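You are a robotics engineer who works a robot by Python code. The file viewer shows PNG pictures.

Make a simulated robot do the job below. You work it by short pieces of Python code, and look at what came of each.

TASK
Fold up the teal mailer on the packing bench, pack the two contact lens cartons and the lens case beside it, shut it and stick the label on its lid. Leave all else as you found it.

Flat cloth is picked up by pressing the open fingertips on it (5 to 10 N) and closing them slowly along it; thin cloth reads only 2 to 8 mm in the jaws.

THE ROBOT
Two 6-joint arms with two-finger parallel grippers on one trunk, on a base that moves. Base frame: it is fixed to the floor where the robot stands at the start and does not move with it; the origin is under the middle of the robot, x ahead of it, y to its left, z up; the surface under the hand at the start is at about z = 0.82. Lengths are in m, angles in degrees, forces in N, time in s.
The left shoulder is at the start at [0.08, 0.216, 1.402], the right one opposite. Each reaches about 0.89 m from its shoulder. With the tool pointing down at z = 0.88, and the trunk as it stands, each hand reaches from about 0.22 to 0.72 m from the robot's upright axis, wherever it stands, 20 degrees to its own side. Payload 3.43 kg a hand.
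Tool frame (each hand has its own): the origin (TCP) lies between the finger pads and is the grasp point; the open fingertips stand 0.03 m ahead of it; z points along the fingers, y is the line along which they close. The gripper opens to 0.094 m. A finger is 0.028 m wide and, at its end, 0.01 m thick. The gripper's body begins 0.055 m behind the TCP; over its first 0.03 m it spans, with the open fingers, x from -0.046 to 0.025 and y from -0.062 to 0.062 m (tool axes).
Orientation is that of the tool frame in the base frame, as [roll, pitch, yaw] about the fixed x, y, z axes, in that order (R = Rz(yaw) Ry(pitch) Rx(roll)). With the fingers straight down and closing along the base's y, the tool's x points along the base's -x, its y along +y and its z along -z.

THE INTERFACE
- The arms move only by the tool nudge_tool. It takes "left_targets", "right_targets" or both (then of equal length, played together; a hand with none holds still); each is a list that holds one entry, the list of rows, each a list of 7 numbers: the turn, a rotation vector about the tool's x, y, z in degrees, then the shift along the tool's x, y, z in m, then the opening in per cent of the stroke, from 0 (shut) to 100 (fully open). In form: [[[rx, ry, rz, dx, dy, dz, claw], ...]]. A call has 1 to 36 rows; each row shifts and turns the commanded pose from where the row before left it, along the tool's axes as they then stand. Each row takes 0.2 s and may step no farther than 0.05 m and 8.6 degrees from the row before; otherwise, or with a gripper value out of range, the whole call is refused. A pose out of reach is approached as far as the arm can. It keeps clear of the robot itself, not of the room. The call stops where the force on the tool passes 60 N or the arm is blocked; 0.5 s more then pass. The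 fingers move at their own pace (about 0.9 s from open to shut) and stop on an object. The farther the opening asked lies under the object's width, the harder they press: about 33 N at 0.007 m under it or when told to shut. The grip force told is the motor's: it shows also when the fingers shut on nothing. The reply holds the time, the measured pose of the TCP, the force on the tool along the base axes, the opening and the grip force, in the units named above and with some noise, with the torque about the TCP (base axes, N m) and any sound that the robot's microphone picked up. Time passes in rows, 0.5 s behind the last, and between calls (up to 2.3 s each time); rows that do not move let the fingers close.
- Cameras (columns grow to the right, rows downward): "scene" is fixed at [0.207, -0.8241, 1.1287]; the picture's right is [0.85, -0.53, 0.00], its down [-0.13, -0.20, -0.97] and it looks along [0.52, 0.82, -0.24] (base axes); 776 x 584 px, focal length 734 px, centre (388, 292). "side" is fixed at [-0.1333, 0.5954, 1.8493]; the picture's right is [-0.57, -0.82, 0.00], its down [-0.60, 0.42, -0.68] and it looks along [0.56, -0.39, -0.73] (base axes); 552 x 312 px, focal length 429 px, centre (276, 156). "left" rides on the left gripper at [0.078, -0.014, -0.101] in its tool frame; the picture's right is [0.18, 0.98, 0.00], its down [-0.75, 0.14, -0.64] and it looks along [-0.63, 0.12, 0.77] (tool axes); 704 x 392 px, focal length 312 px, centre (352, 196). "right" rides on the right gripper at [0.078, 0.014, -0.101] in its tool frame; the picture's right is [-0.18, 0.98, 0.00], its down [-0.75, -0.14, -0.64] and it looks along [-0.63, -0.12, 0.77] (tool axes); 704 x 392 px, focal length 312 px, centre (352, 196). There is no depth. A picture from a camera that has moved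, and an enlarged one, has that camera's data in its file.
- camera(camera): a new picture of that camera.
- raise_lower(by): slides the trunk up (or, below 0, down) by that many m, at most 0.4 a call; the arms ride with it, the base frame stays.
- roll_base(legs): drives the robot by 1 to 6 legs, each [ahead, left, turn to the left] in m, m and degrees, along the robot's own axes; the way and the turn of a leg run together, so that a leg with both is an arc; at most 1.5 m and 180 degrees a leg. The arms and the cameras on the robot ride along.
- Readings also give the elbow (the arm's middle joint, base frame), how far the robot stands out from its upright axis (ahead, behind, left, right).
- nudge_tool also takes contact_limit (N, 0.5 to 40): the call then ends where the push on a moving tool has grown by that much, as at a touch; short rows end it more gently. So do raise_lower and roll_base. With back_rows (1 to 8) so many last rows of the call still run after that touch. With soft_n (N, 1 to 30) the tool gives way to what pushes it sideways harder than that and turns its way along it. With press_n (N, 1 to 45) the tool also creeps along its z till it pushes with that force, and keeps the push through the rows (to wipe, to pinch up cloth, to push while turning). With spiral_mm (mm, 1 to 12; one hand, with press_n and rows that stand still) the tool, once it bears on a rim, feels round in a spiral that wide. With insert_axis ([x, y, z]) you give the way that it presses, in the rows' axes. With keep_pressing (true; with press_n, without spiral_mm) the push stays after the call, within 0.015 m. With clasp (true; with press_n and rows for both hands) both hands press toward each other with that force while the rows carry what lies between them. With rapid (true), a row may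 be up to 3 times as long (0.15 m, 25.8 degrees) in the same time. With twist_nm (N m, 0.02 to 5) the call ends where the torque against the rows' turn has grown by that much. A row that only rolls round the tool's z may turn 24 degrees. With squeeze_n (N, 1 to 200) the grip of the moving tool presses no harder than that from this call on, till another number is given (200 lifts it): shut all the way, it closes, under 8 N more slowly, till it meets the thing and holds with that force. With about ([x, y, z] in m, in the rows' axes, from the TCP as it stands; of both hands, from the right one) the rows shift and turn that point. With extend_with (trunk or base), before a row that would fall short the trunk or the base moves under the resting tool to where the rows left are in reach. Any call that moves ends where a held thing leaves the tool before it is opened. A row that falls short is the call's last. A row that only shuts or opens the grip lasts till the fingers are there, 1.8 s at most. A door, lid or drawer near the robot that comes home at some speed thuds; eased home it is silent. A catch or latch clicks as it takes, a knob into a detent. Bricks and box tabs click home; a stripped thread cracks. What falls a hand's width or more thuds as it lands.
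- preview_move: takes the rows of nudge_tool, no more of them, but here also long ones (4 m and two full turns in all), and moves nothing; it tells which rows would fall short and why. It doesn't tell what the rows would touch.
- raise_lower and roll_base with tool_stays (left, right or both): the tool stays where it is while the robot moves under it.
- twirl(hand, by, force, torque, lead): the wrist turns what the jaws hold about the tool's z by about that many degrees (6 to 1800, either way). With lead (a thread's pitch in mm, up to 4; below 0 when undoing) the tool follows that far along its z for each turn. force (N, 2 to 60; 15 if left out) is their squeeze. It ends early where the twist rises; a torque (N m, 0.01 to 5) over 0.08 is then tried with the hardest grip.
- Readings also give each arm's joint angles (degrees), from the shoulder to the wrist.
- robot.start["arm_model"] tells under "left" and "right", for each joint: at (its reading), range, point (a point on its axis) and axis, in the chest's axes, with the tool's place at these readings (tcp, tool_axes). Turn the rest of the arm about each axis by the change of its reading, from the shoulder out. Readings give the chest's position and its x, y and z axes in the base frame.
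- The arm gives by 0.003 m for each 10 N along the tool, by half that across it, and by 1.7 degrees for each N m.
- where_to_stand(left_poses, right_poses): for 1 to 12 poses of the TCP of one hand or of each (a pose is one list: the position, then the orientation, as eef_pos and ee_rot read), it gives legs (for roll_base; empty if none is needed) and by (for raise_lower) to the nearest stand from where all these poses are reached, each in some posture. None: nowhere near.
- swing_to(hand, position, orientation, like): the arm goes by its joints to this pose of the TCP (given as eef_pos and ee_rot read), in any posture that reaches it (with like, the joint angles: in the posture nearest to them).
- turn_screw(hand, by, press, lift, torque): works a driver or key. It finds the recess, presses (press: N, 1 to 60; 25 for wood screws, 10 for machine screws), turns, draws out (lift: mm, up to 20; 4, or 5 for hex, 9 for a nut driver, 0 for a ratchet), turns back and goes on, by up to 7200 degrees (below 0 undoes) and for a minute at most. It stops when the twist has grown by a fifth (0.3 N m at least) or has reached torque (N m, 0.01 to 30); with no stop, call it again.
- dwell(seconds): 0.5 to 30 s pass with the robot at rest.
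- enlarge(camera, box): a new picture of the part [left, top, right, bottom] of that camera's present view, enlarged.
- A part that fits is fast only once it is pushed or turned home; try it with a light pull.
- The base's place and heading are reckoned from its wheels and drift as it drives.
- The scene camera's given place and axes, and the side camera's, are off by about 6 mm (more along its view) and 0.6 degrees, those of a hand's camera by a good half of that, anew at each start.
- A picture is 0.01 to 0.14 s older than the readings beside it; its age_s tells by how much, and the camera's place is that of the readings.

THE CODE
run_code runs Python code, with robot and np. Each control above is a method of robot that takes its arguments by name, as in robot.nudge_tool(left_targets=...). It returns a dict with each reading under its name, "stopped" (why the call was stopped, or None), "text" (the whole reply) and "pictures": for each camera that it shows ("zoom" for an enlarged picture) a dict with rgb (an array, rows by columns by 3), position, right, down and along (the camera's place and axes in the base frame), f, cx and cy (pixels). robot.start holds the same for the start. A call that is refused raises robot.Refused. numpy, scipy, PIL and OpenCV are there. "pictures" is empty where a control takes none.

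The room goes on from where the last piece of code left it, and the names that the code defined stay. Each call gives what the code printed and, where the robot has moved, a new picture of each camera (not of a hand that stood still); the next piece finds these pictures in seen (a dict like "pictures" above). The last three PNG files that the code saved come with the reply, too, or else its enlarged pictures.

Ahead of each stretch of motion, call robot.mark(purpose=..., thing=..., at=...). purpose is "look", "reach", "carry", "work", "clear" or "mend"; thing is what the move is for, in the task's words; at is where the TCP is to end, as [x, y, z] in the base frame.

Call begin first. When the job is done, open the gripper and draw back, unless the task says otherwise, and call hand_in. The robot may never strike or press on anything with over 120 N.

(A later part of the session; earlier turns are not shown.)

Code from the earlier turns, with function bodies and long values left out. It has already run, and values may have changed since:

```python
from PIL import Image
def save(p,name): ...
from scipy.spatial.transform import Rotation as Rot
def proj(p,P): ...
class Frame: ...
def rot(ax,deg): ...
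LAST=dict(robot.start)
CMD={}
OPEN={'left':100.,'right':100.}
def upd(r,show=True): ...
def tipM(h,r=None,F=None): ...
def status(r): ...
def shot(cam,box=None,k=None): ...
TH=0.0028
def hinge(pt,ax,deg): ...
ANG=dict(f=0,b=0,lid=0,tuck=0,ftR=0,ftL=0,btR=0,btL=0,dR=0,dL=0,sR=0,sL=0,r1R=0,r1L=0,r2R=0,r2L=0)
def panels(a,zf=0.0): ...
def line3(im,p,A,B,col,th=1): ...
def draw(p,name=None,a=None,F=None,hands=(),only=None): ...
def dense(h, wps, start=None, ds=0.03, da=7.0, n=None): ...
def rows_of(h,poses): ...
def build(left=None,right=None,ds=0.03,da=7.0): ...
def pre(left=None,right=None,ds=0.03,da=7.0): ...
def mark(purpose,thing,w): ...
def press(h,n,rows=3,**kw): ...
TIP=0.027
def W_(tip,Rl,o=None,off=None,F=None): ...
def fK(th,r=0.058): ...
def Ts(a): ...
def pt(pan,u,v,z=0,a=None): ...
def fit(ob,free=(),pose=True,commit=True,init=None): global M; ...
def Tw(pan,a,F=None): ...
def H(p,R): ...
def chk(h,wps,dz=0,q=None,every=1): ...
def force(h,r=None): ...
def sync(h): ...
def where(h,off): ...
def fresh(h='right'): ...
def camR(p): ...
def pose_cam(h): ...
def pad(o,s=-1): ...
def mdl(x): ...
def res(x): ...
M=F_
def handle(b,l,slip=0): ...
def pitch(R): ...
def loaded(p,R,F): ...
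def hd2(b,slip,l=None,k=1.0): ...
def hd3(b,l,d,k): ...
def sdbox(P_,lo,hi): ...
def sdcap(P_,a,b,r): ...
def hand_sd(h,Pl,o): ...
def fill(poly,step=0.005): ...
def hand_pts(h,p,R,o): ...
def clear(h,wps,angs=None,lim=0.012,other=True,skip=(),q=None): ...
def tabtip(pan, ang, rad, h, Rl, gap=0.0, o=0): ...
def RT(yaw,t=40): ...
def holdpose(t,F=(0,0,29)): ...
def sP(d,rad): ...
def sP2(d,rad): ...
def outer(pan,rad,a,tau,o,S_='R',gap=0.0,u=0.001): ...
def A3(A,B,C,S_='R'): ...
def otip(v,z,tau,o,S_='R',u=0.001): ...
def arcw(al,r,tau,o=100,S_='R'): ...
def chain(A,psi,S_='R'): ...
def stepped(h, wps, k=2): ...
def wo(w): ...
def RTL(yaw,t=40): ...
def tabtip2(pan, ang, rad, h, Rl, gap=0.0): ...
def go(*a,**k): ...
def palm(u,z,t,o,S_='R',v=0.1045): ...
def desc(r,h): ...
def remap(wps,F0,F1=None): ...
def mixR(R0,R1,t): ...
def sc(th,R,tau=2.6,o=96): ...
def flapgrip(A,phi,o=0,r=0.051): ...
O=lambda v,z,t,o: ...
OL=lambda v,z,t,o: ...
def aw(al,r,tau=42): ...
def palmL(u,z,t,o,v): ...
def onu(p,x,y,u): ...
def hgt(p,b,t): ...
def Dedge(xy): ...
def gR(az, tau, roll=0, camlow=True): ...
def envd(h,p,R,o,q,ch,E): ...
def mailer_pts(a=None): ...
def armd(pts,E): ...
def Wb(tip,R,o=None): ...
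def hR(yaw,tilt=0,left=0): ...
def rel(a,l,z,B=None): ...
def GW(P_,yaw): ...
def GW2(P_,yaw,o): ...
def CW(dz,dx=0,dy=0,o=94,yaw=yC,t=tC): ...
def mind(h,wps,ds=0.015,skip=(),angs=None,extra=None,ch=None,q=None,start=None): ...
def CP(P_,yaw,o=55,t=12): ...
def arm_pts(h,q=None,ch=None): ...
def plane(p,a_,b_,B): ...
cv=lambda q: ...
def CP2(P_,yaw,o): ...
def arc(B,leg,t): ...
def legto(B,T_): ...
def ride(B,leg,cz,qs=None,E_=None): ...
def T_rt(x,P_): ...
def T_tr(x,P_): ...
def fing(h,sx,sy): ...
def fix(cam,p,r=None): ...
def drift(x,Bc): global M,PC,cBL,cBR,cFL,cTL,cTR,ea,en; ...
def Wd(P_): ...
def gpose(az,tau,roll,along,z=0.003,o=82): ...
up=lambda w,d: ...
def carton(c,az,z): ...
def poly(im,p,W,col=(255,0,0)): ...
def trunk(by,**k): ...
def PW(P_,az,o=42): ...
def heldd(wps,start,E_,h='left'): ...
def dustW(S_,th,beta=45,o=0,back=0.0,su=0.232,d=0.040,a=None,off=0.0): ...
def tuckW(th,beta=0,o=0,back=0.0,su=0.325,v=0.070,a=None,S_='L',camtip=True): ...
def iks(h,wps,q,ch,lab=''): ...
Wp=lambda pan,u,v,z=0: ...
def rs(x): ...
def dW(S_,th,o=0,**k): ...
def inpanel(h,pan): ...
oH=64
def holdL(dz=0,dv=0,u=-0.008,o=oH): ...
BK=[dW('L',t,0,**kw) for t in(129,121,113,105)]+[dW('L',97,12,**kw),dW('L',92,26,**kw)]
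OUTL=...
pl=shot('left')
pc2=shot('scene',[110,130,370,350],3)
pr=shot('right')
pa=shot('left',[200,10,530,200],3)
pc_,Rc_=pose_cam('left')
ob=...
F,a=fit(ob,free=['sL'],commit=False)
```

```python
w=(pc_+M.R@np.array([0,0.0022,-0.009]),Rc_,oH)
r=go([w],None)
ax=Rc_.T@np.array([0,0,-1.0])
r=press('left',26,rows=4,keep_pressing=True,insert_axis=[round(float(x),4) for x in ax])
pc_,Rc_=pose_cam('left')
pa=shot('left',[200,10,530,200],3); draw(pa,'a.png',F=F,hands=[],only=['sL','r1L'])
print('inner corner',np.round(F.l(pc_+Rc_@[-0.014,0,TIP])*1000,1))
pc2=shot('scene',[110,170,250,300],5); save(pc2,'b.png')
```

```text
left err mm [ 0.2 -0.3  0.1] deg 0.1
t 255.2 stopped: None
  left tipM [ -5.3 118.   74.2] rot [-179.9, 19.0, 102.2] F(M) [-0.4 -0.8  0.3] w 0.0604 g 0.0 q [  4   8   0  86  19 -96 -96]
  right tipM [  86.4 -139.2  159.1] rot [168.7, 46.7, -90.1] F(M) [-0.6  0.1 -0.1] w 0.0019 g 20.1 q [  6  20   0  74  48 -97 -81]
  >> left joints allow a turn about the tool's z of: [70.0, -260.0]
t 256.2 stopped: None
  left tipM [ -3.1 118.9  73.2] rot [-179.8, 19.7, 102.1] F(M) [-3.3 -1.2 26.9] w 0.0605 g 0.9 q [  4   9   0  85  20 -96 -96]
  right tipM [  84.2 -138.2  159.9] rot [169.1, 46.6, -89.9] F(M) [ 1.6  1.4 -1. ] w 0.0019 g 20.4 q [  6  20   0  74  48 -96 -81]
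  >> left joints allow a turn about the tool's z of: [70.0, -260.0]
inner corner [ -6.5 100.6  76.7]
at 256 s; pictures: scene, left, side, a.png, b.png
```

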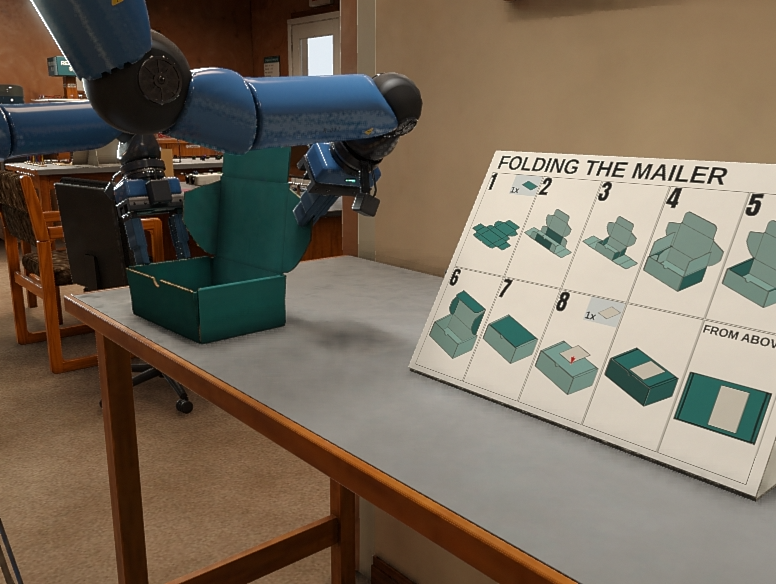

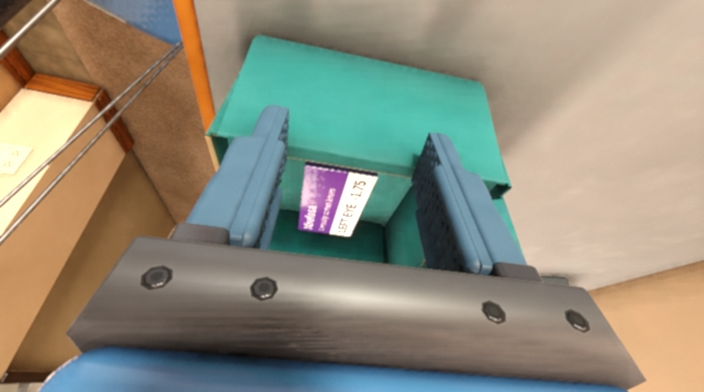

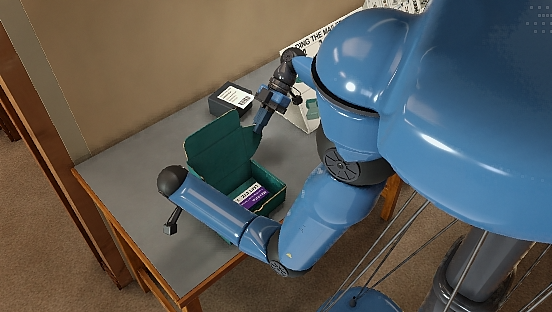

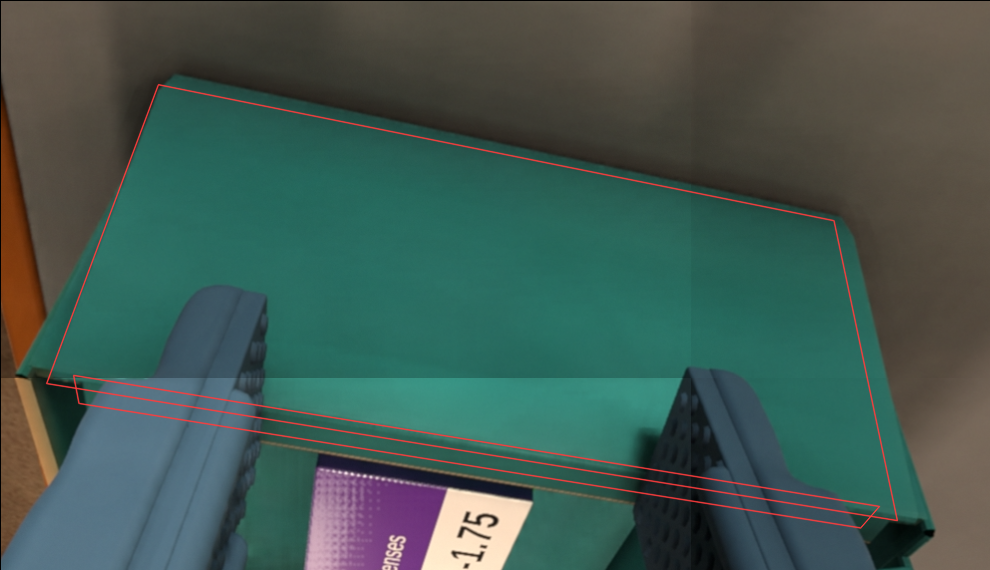

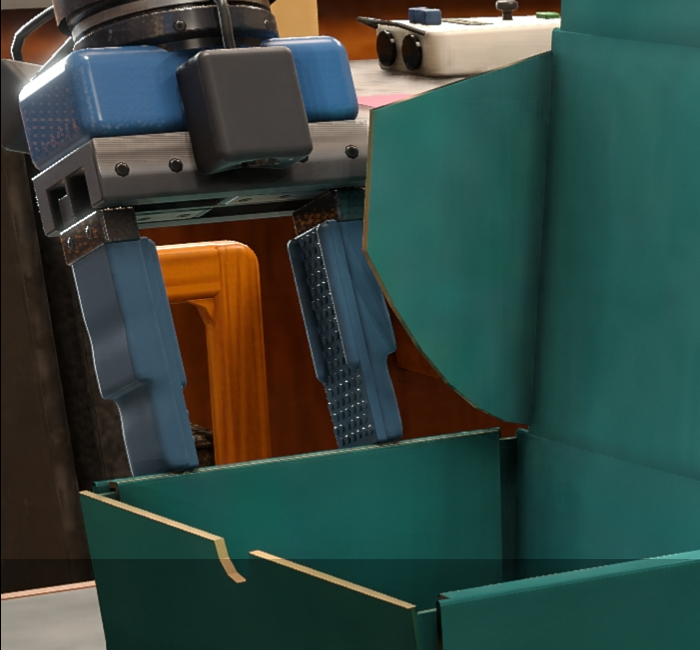

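```python
o_=M.w([0.0005,0.0022,0]); M=Frame(o_[:2],M.yaw-0.2,o_[2]); ANG['lid']=-1.2
XR=inpanel('right','dR'); print(XR)
CMD['right']=pose_cam('right'); kw=dict(su=XR[0],d=0.043)
FR=[dW('R',t,0,**kw) for t in list(np.arange(12,134,8))+[134]]
mark('work','mailer lid right flap',FR[-1])
r=go(None,FR+[FR[-1]],ds=0.03,da=8.3)
pr=shot('right'); draw(pr,'a.png',dict(ANG,dR=134),hands=['right'],only=['dR','lid','b','tuck'])
```

```text
[ 0.23119544 -0.13974247  0.0004391 ]
right err mm [ 0.9 -1.4  2.1] deg 0.1
t 260.0 stopped: None
  left tipM [ -3.8 116.7  73.1] rot [-179.8, 19.8, 102.3] F(M) [-1.7 -1.1 25.8] w 0.0605 g 0.8 q [  5   9   0  84  20 -96 -96]
  right tipM [ 57.4 -68.5 165.6] rot [-173.3, 42.7, 153.0] F(M) [-1.3 -0.5  0.5] w 0.0019 g 20.7 q [-42  21   0  76 -43 -98  82]
  >> right joints allow a turn about the tool's z of: [90.0, -250.0]
at 260 s; pictures: scene, right, side, a.png
```

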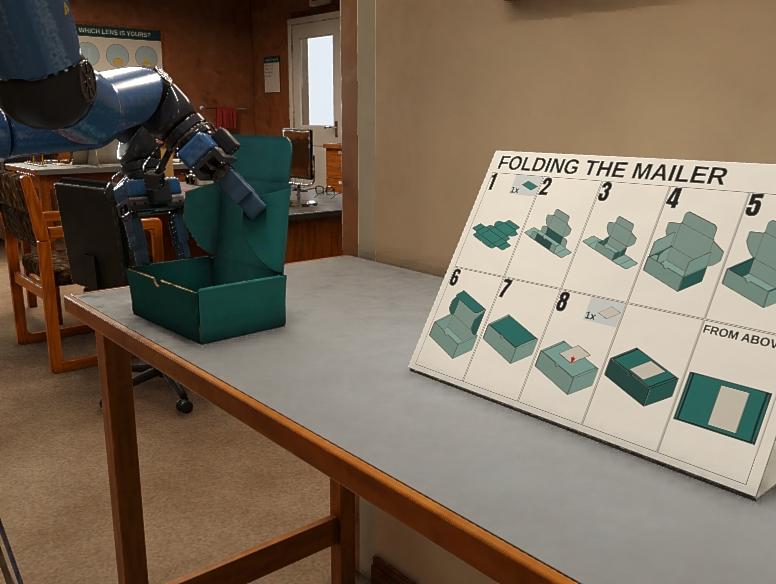

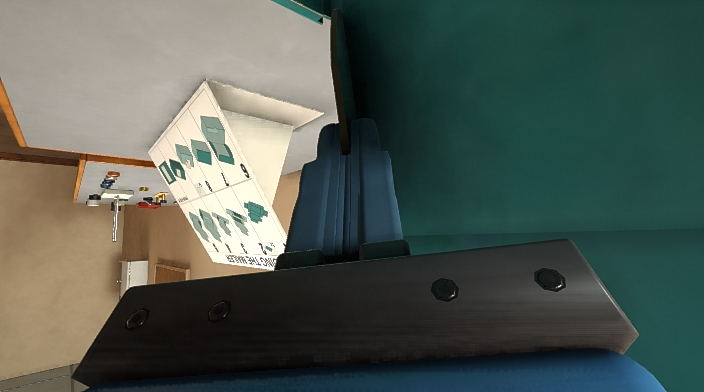

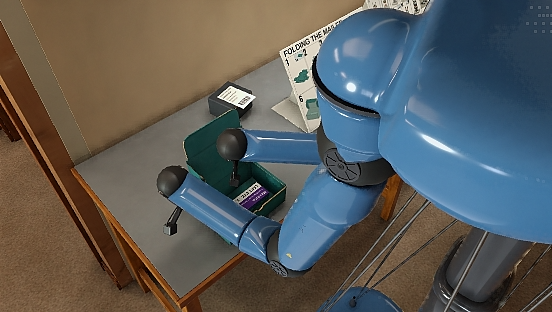

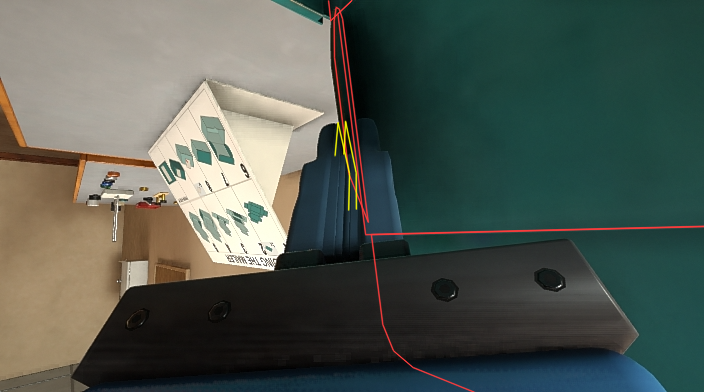

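```python
kw=dict(su=XR[0],d=0.043)
BKR=[dW('R',t,0,**kw) for t in(126,118,110,102)]+[dW('R',95,12,**kw),dW('R',90,26,**kw)]
BT=15
def tW(th,o=0,v=0.071,su=0.322,**k): return tuckW(th,BT,o,su=su,v=v,S_='R',**k)
R90=M.R.T@BKR[-1][1]; Rt=M.R.T@tW(0)[1]; print(np.round(R90,2),np.round(Rt,2),np.degrees(Rot.from_matrix(R90.T@Rt).magnitude()))
OUTR=[dW('R',89,26,back=0.025,**kw),dW('R',89,26,back=0.05,**kw),W_([0.02,-0.115,0.225],mixR(R90,Rt,0.3),26),W_([0.06,-0.125,0.25],mixR(R90,Rt,0.7),26),tW(ANG['tuck'],26,v=0.122),tW(ANG['tuck'],26,v=0.108)]
q=mind('right',BKR,skip=('dR',)); q=mind('right',OUTR,angs=dict(dR=88),start=BKR[-1][:2],q=q,extra={'Larm':arm_pts('left')}); pre(None,BKR+OUTR,ds=0.03,da=8.3)
ths=[0,30,60,80,94]
clear('right',[tW(t,3) for t in ths],[dict(dR=88,tuck=t) for t in ths],lim=0.03,skip=('tuck',),q=q)
```

```text
[[-0.75 -0.    0.66]
 [-0.    1.    0.  ]
 [-0.66  0.   -0.75]] [[ 0.12  0.99 -0.03]
 [ 0.26 -0.    0.97]
 [ 0.96 -0.12 -0.26]] 140.5626388693732
12 steps; fing-lid 20@0, body-tuck 29@0 | q [-32  -2   0 106 -24 -71  36]
42 steps; fing-dR 4@0, fing-tuck 19@41 | q [  8  23   0  68  75 -96  97]
28 rows: every row is in reach
0 q [  4  22   0  69  75 -92  98]  low 229 
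1 q [  4  13   0  81  76 -86  72]  low 226 
2 q [  4   6   0  84  81 -78  38]  low 192 fing-dR 24
3 q [  4   4   0  80  87 -76  12]  low 168 fing-dR 11
4 q [  4   5   0  75  92 -75  -7]  low 155 fing-dR 3
at 260 s; pictures: scene, side
```

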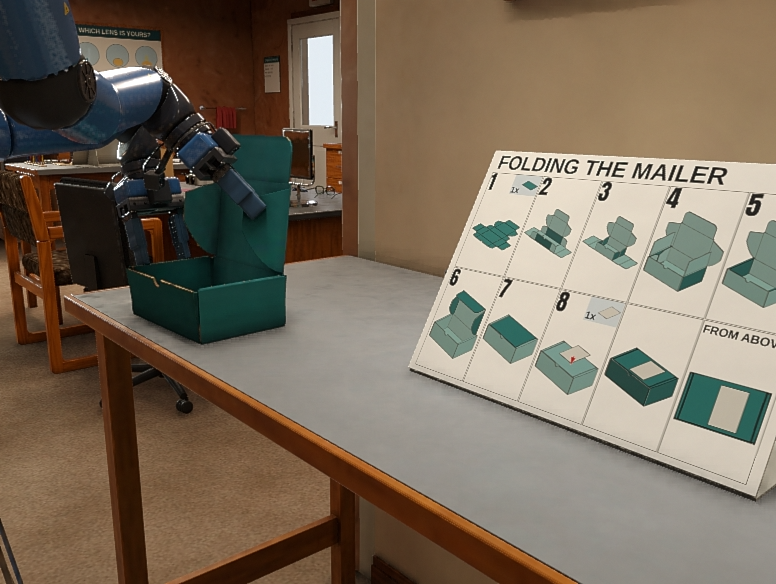

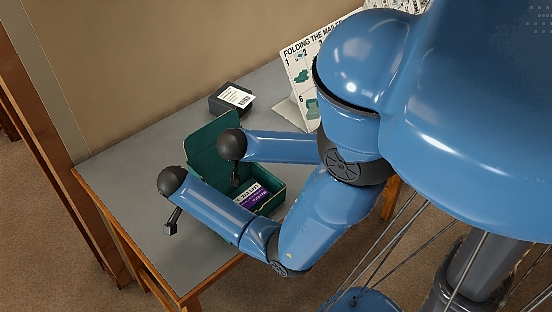

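```python
import inspect
for n,L in(('BKR',BKR),('OUTR',OUTR)):
    for w in L: print(n,np.round(M.l(w[0]+w[1]@[0,0,TIP])*1000,1),np.round(M.R.T@w[1][:,2],2),np.round(M.R.T@w[1][:,1],2),w[2])
print(TIP,TH,OPEN,LAST['right_joint angles'],LAST['left_joint angles'])
print(robot.start['arm_model']['right'])
Image.fromarray(draw(shot('scene'),None,dict(ANG,dR=134),hands=('left','right'))).save('a.png')
Image.fromarray(draw(shot('side'),None,dict(ANG,dR=134),hands=('left','right'))).resize((1104,624)).save('b.png')
```

```text
BKR [ 52.7 -71.7 164. ] [ 0.52 -0.44 -0.74] [ 0.58  0.81 -0.07] 0
BKR [ 49.6 -76.8 164.4] [ 0.57 -0.35 -0.74] [ 0.47  0.88 -0.06] 0
BKR [ 47.1 -82.3 164.7] [ 0.61 -0.25 -0.75] [ 0.34  0.94 -0.04] 0
BKR [ 45.5 -88.1 164.9] [ 0.64 -0.15 -0.75] [ 0.21  0.98 -0.03] 0
BKR [ 44.7 -93.3 165. ] [ 0.65 -0.06 -0.75] [ 0.09  1.   -0.01] 12
BKR [ 44.6 -97.  165. ] [ 0.66  0.   -0.75] [-0.  1.  0.] 26
OUTR [ 28.2 -98.1 183.9] [ 0.66  0.01 -0.75] [-0.02  1.    0.  ] 26
OUTR [ 11.8 -98.4 202.7] [ 0.66  0.01 -0.75] [-0.02  1.    0.  ] 26
OUTR [  20. -115.  225.] [ 0.27  0.24 -0.93] [0.4  0.85 0.34] 26
OUTR [  60. -125.  250.] [-0.08  0.73 -0.68] [0.89 0.35 0.27] 26
OUTR [  98.3 -122.   249.9] [-0.03  0.97 -0.26] [ 0.99 -0.   -0.12] 26
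OUTR [  98.3 -108.   249.9] [-0.03  0.97 -0.26] [ 0.99 -0.   -0.12] 26
0.027 0.0028 {'left': 64.0, 'right': 0.0} [-42.1, 20.8, 0.0, 75.5, -43.4, -97.9, 81.6] [4.6, 8.8, 0.0, 84.4, 19.7, -96.1, -96.1]
{'at': [-28.55, 27.26, 0.0, 80.36, 0.0, -107.62, 28.55], 'range': [[-107.0, 107.0], [-66.0, 124.0], [0.0, 0.0], [2.0, 147.0], [-164.0, 164.0], [-115.0, 115.0], [-172.0, 172.0]], 'point': [[0.0797, -0.2158, 0.1021], [0.0797, -0.2158, 0.0002], [0.1235, -0.1919, -0.0964], [0.2545, -0.1207, -0.305], [0.3494, -0.069, -0.3095], [0.5302, 0.0293, -0.244], [0.5302, 0.0293, -0.314]], 'axis': [[0.0002, 0.0001, -1.0], [0.4779, -0.8784, 0.0], [0.0, 0.0, 0.0], [0.4779, -0.8784, 0.0], [0.8371, 0.4554, 0.303], [0.4779, -0.8784, 0.0001], [0.0003, 0.0001, -1.0]], 'slides': [False, False, False, False, False, False, False], 'tcp': [0.5303, 0.0293, -0.449], 'tool_axes': [[-1.0, 0.0, -0.0003], [0.0, 1.0, 0.0001], [0.0003, 0.0001, -1.0]]}
at 260 s; pictures: a.png, b.png
```

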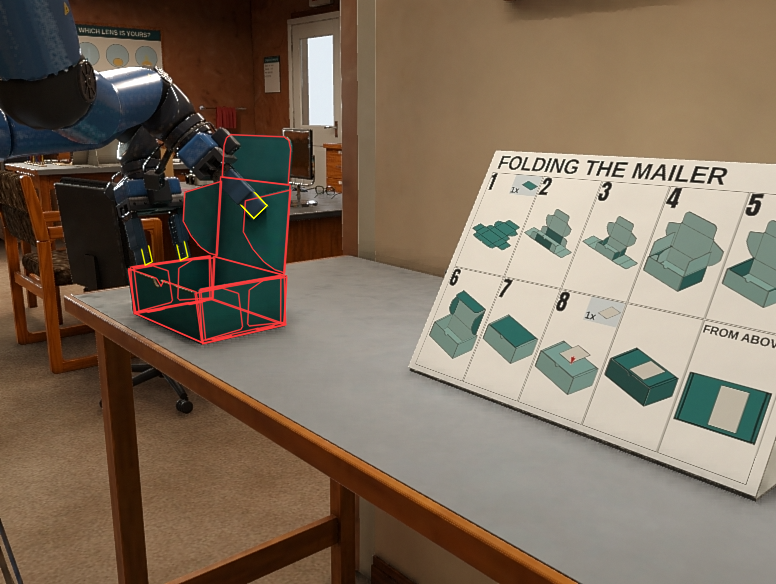

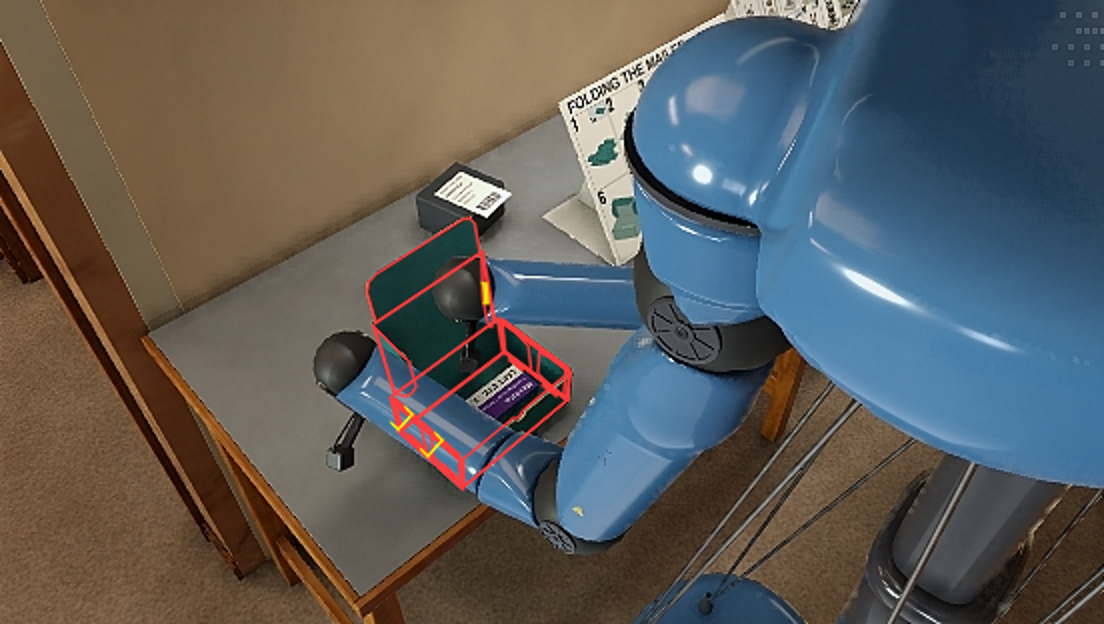

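```python
mark('work','right dust flap of the mailer',BKR[-1])
r=go(None,BKR+[BKR[-1]],ds=0.03,da=8.3,allow=True)
print(r['stopped'],LAST['right_width'],force('right'),force('left'))
if r['stopped'] is None or LAST['right_width']>0.018:
    print(np.round(tipM('right')*1000,1))
```

```text
right err mm [0.6 0.1 0.9] deg 0.3
t 262.3 stopped: None
  left tipM [ -3.7 117.   73. ] rot [-179.8, 19.8, 102.4] F(M) [-2.2 -1.5 27.2] w 0.0605 g 1.0 q [  5   9   0  84  20 -96 -96]
  right tipM [ 45.1 -96.8 165.8] rot [179.8, 40.8, -167.8] F(M) [ 0.2  0.2 -1.1] w 0.0244 g 0.1 q [-31  -2   0 107 -23 -71  36]
  >> right joints allow a turn about the tool's z of: [130.0, -200.0]
None 0.0244 [ 0.4  0.4 -0.9] [-2.  -2.1 27.3]
[ 45.1 -96.8 165.8]
at 262 s; pictures: scene, right, side
```

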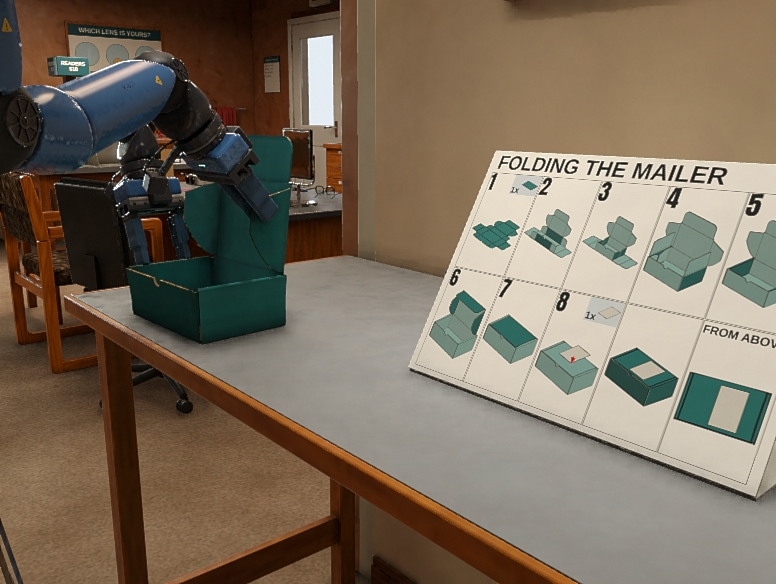

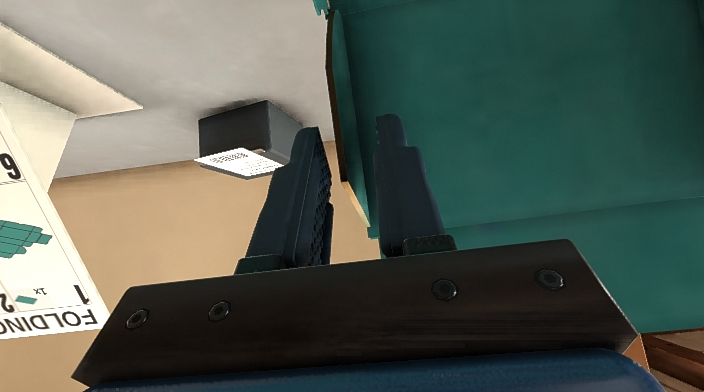

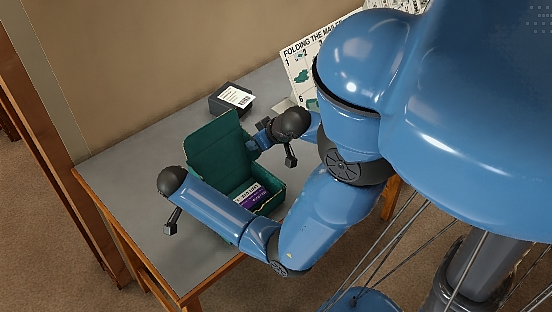

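```python
ANG['dR']=90
p=shot('right',[280,0,440,260]); 
im=draw(p,None,only=('dR','lid','sR','r2R','r1R','b')); Image.fromarray(im).save('a.png'); Image.fromarray(np.asarray(p['rgb']).astype(np.uint8)).save('b.png')
p2=shot('scene',[170,120,330,300]); Image.fromarray(draw(p2,None,only=('dR','lid','tuck','dL'))).save('c.png')
print(im.shape)
```

```text
(392, 704, 3)
at 262 s; pictures: a.png, b.png, c.png
```

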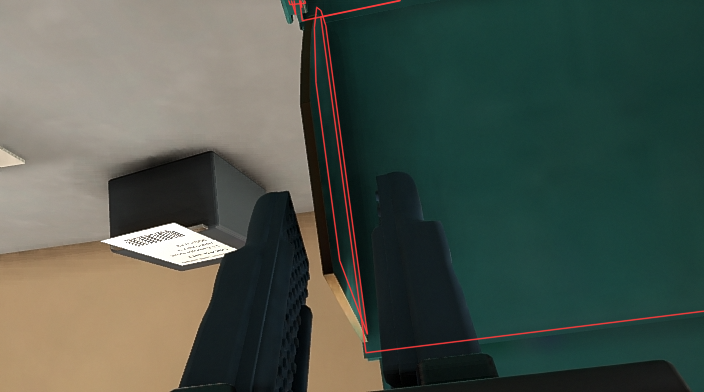

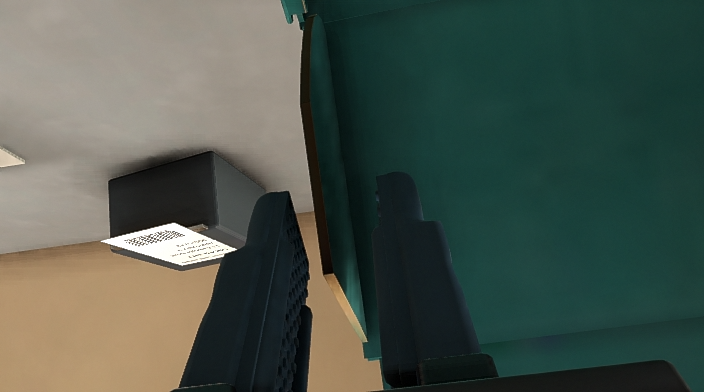

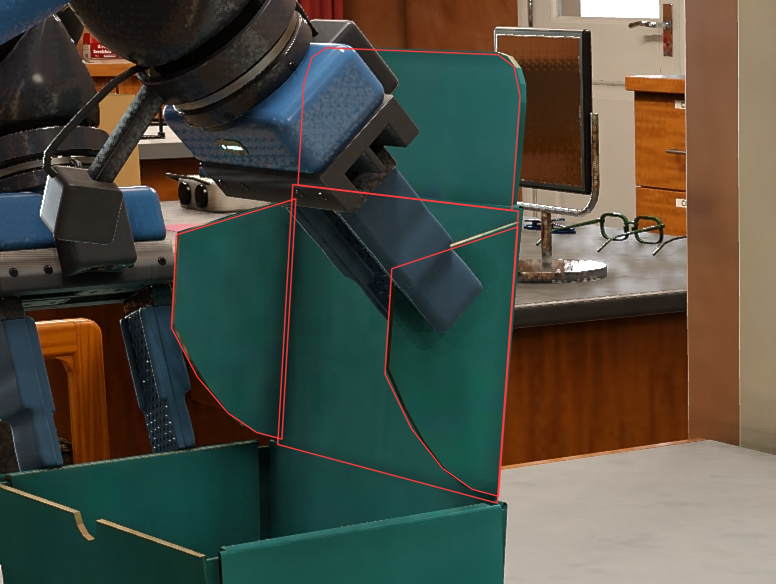

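```python
ANG['dR']=88
mark('reach','tuck flap of the mailer',OUTR[-1])
r=go(None,OUTR,ds=0.03,da=8.3)
p=shot('right'); Image.fromarray(draw(p,None,hands=('right',))).resize((1408,784)).save('a.png')
p2=shot('scene',[170,100,370,300]); Image.fromarray(draw(p2,None,only=('dR','lid','tuck','dL'),hands=('right',))).save('c.png')
print(np.round(inpanel('right','tuck')*1000,1))
```

```text
right err mm [ 0.5 -0.8  1.3] deg 0.3
t 267.2 stopped: None
  left tipM [ -3.9 117.   72.7] rot [-179.8, 19.8, 102.3] F(M) [-1.5 -0.5 27.1] w 0.0605 g 0.5 q [  5   9   0  84  20 -96 -96]
  right tipM [  98.8 -108.8  251.2] rot [-153.9, -73.5, 77.2] F(M) [ 0.6 -0.1  0.3] w 0.0244 g 0.0 q [  8  23   0  67  75 -97  96]
  >> right joints allow a turn about the tool's z of: [70.0, -260.0]
[ 321.3 -107.4   -5.5]
at 267 s; pictures: scene, right, side, a.png, c.png
```

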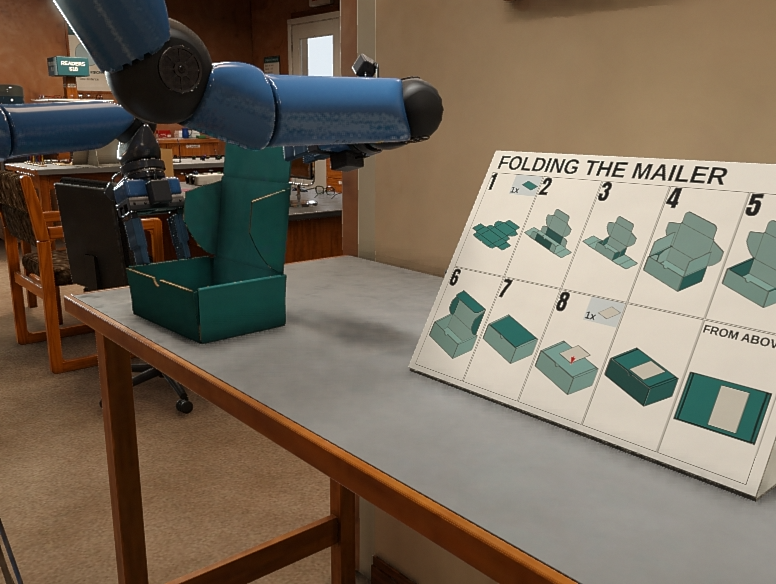

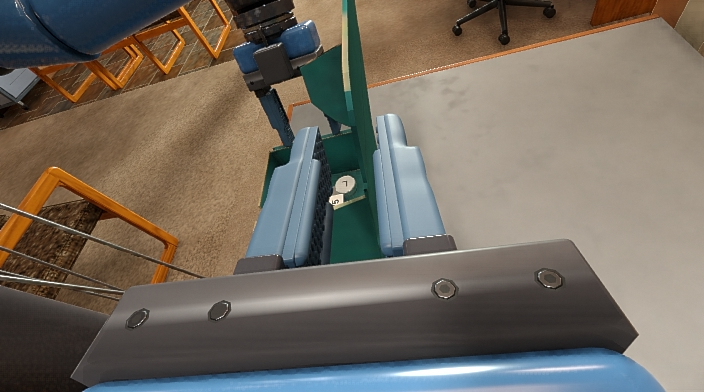

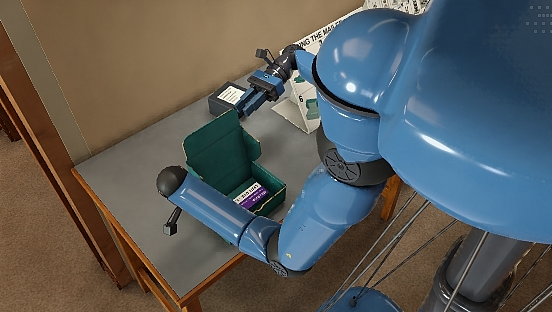

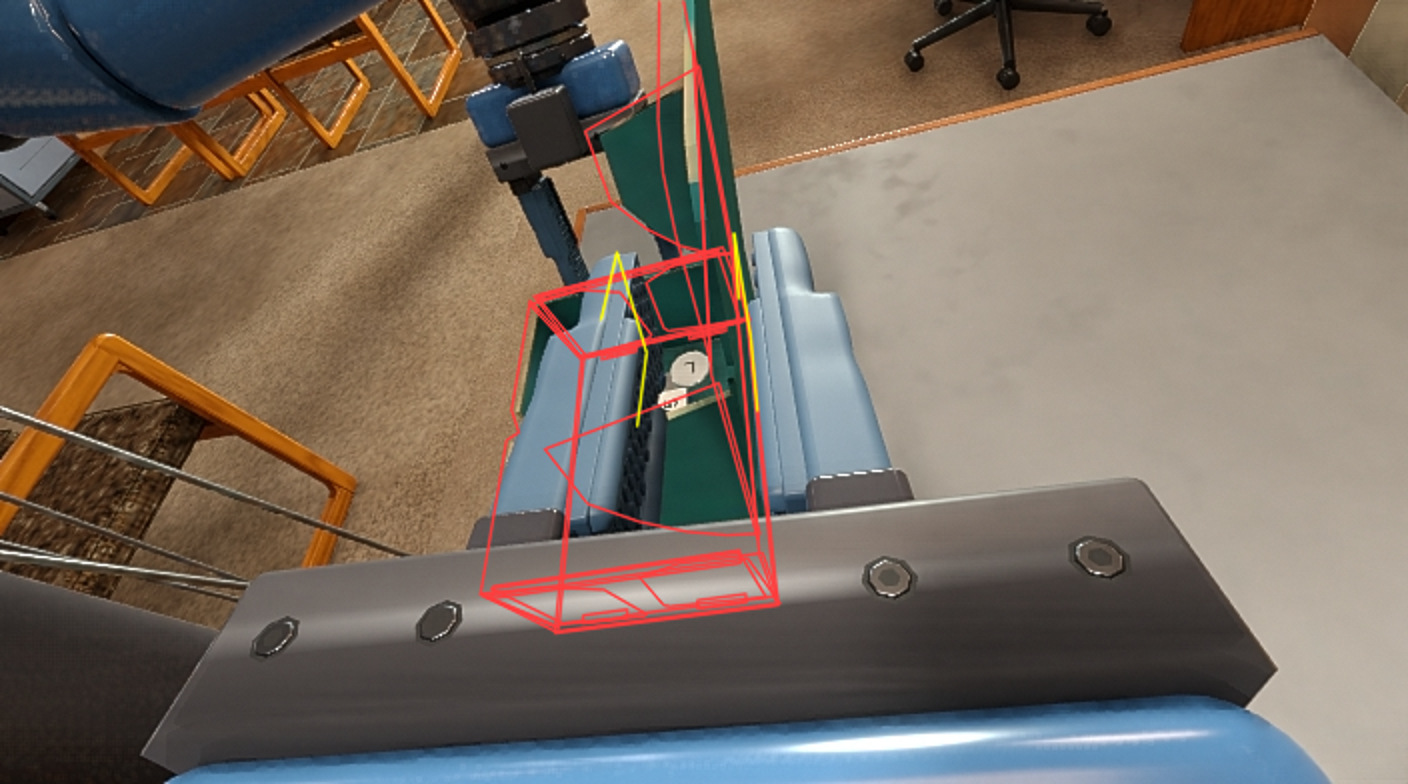

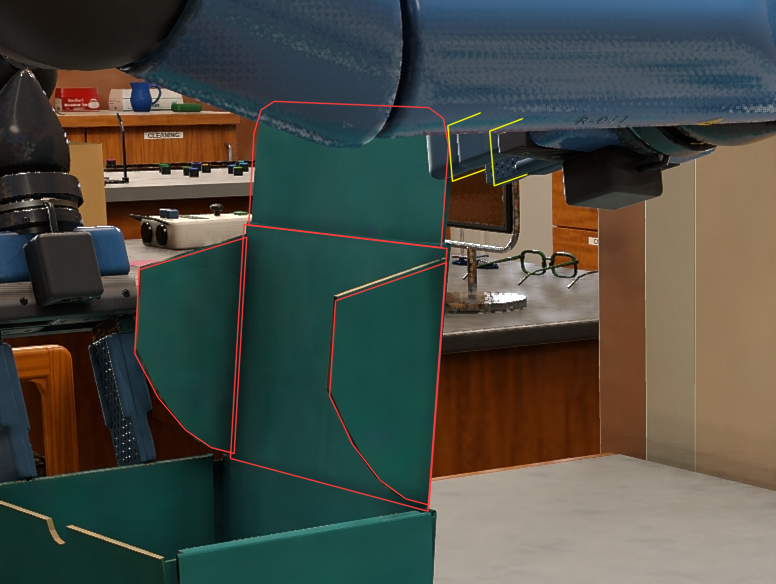

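```python
print(BT)
p_,R_=pose_cam('right'); print(np.round(M.l(p_+R_@[0,0,TIP])*1000,1), np.round(M.l(CMD['right'][0]+CMD['right'][1]@[0,0,TIP])*1000,1))
FT=[tW(t,0) for t in np.arange(0,93,7.7)]
clear('right',[tW(0,26)]+FT,angs=[{'tuck':0}]+[{'tuck':t} for t in np.arange(0,93,7.7)],skip=('tuck',))
pre(None,[tW(0,26)]+FT)
```

```text
15
[ 102.3 -107.4  248.7] [  98.3 -108.   249.9]
0 q [  4  22   0  68  75 -92  98]  low 229 
1 q [  4  22   0  68  75 -92  98]  low 229 
2 q [  4  20   0  73  75 -91  92]  low 236 
3 q [  4  17   0  76  75 -89  85]  low 236 
4 q [  4  15   0  79  75 -87  78]  low 233 
5 q [  4  13   0  81  76 -85  71]  low 225 
6 q [  4  11   0  83  77 -83  63]  low 217 
7 q [  4   9   0  84  78 -82  54]  low 208 
8 q [  4   7   0  84  79 -80  45]  low 200 
9 q [  4   6   0  84  81 -78  36]  low 190 
10 q [  4   5   0  83  83 -77  26]  low 180 
11 q [  4   5   0  81  86 -76  16]  low 172 
12 q [  4   4   0  79  88 -76   6]  low 163 fing-dR 9
13 q [  4   5   0  76  91 -76  -5]  low 156 fing-dR 5
27 rows: every row is in reach
at 267 s; pictures: scene, side
```

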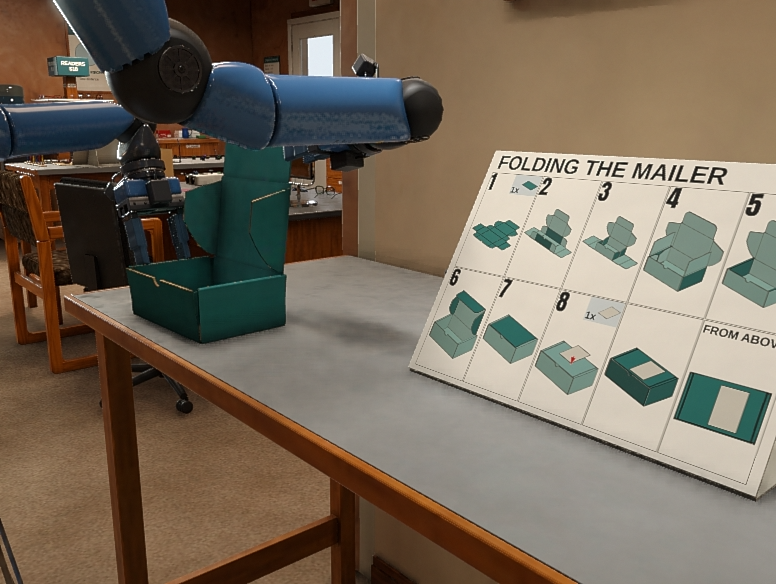

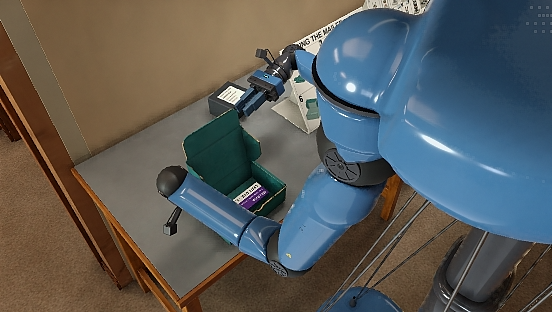

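```python
mark('reach','tuck flap of the mailer',tW(0,0))
r=go(None,[tW(0,26,v=0.089),tW(0,22),tW(0,0),tW(0,0),tW(0,0)],ds=0.03,da=8.3)
print(np.round(inpanel('right','tuck')*1000,1))
p2=shot('scene',[170,100,370,300]); Image.fromarray(draw(p2,None,only=('dR','lid','tuck','dL'),hands=('right',))).save('c.png')
```

```text
right err mm [ 3.7  1.5 -0.5] deg 0.7
t 269.8 stopped: None
  left tipM [ -3.9 116.6  72.7] rot [-179.8, 19.8, 102.3] F(M) [-2.8 -1.  26.3] w 0.0605 g 0.6 q [  5   9   0  84  20 -96 -96]
  right tipM [102.3 -69.4 249.4] rot [-153.7, -73.5, 76.2] F(M) [-0.1  1.1  0.3] w 0.0026 g 20.0 q [  4  23   0  68  75 -92  98]
  >> right joints allow a turn about the tool's z of: [70.0, -270.0]
[320.  -69.8  -8.1]
at 270 s; pictures: scene, right, side, c.png
```

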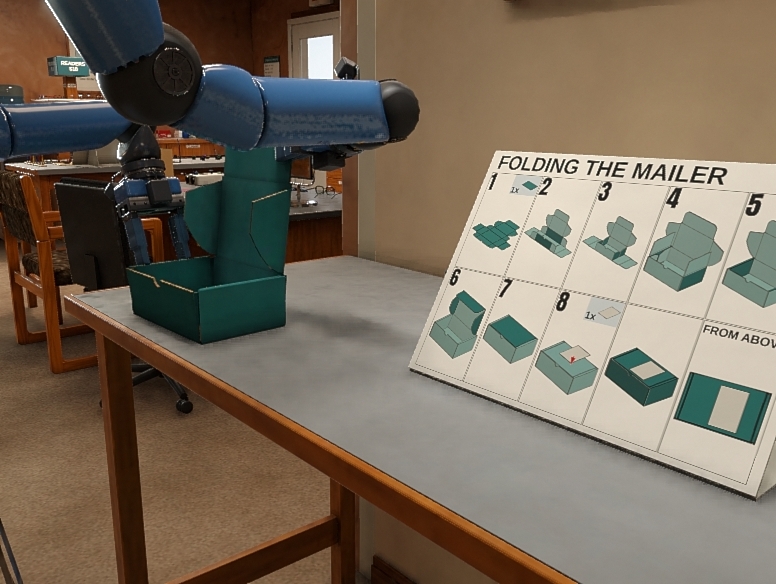

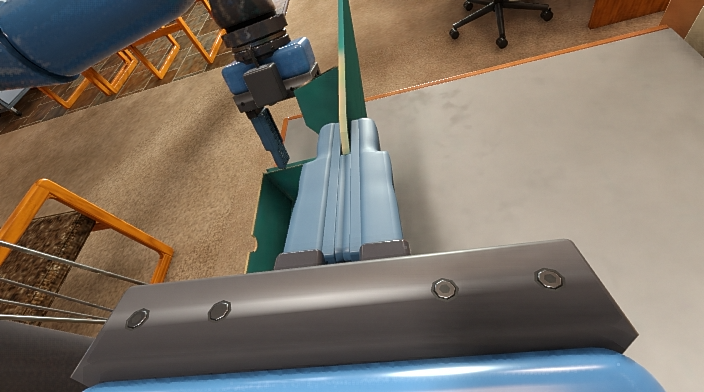

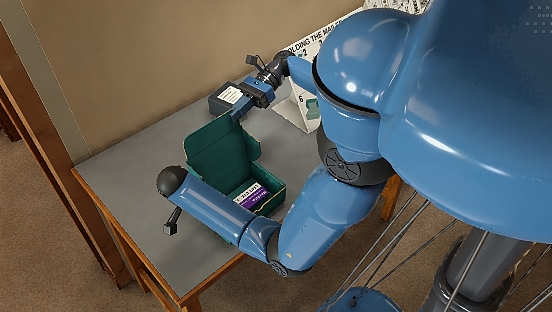

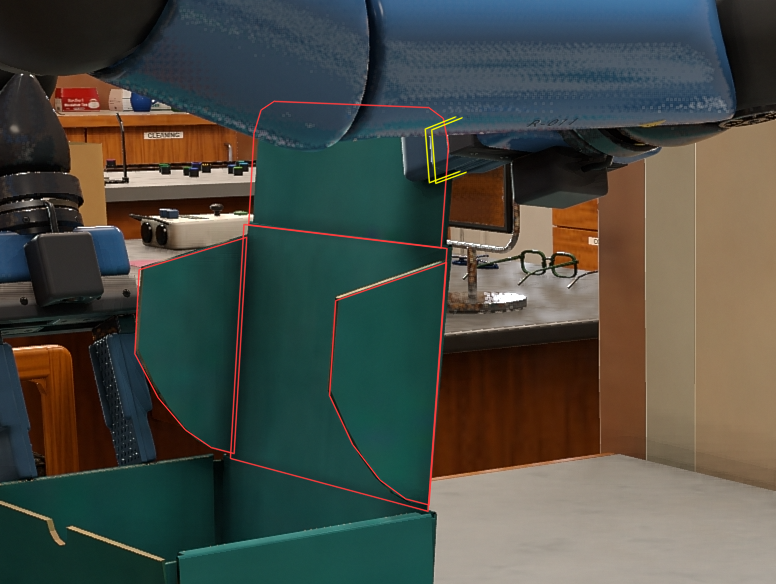

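```python
FT=[tW(t,0,a={'lid':-1.2+2.2*min(1,t/30)}) for t in np.linspace(0,92,13)[1:]]
mark('work','tuck flap of the mailer',FT[-1])
r=go(None,FT,ds=0.03,da=8.3)
A_=dict(ANG,lid=1.0,tuck=92)
p2=shot('scene',[130,100,370,340]); Image.fromarray(draw(p2,None,A_,only=('dR','lid','tuck','dL'),hands=('right',))).save('c.png')
p=shot('right'); Image.fromarray(draw(p,None,A_,hands=('right',))).resize((1408,784)).save('a.png')
```

```text
right err mm [1.4 2.1 0.2] deg 0.5
t 272.6 stopped: None
  left tipM [ -3.9 116.6  72.7] rot [-179.7, 20.0, 102.4] F(M) [-2.  -3.5 26.4] w 0.0605 g 1.0 q [  5   9   0  84  20 -96 -96]
  right tipM [ 44.4 -69.  208.1] rot [90.9, -3.0, 176.7] F(M) [-1.2  6.8 -0.7] w 0.0026 g 20.1 q [  4   4   0  76  92 -75  -7]
  >> right joints allow a turn about the tool's z of: [180.0, -160.0]
at 273 s; pictures: scene, right, side, c.png, a.png
```

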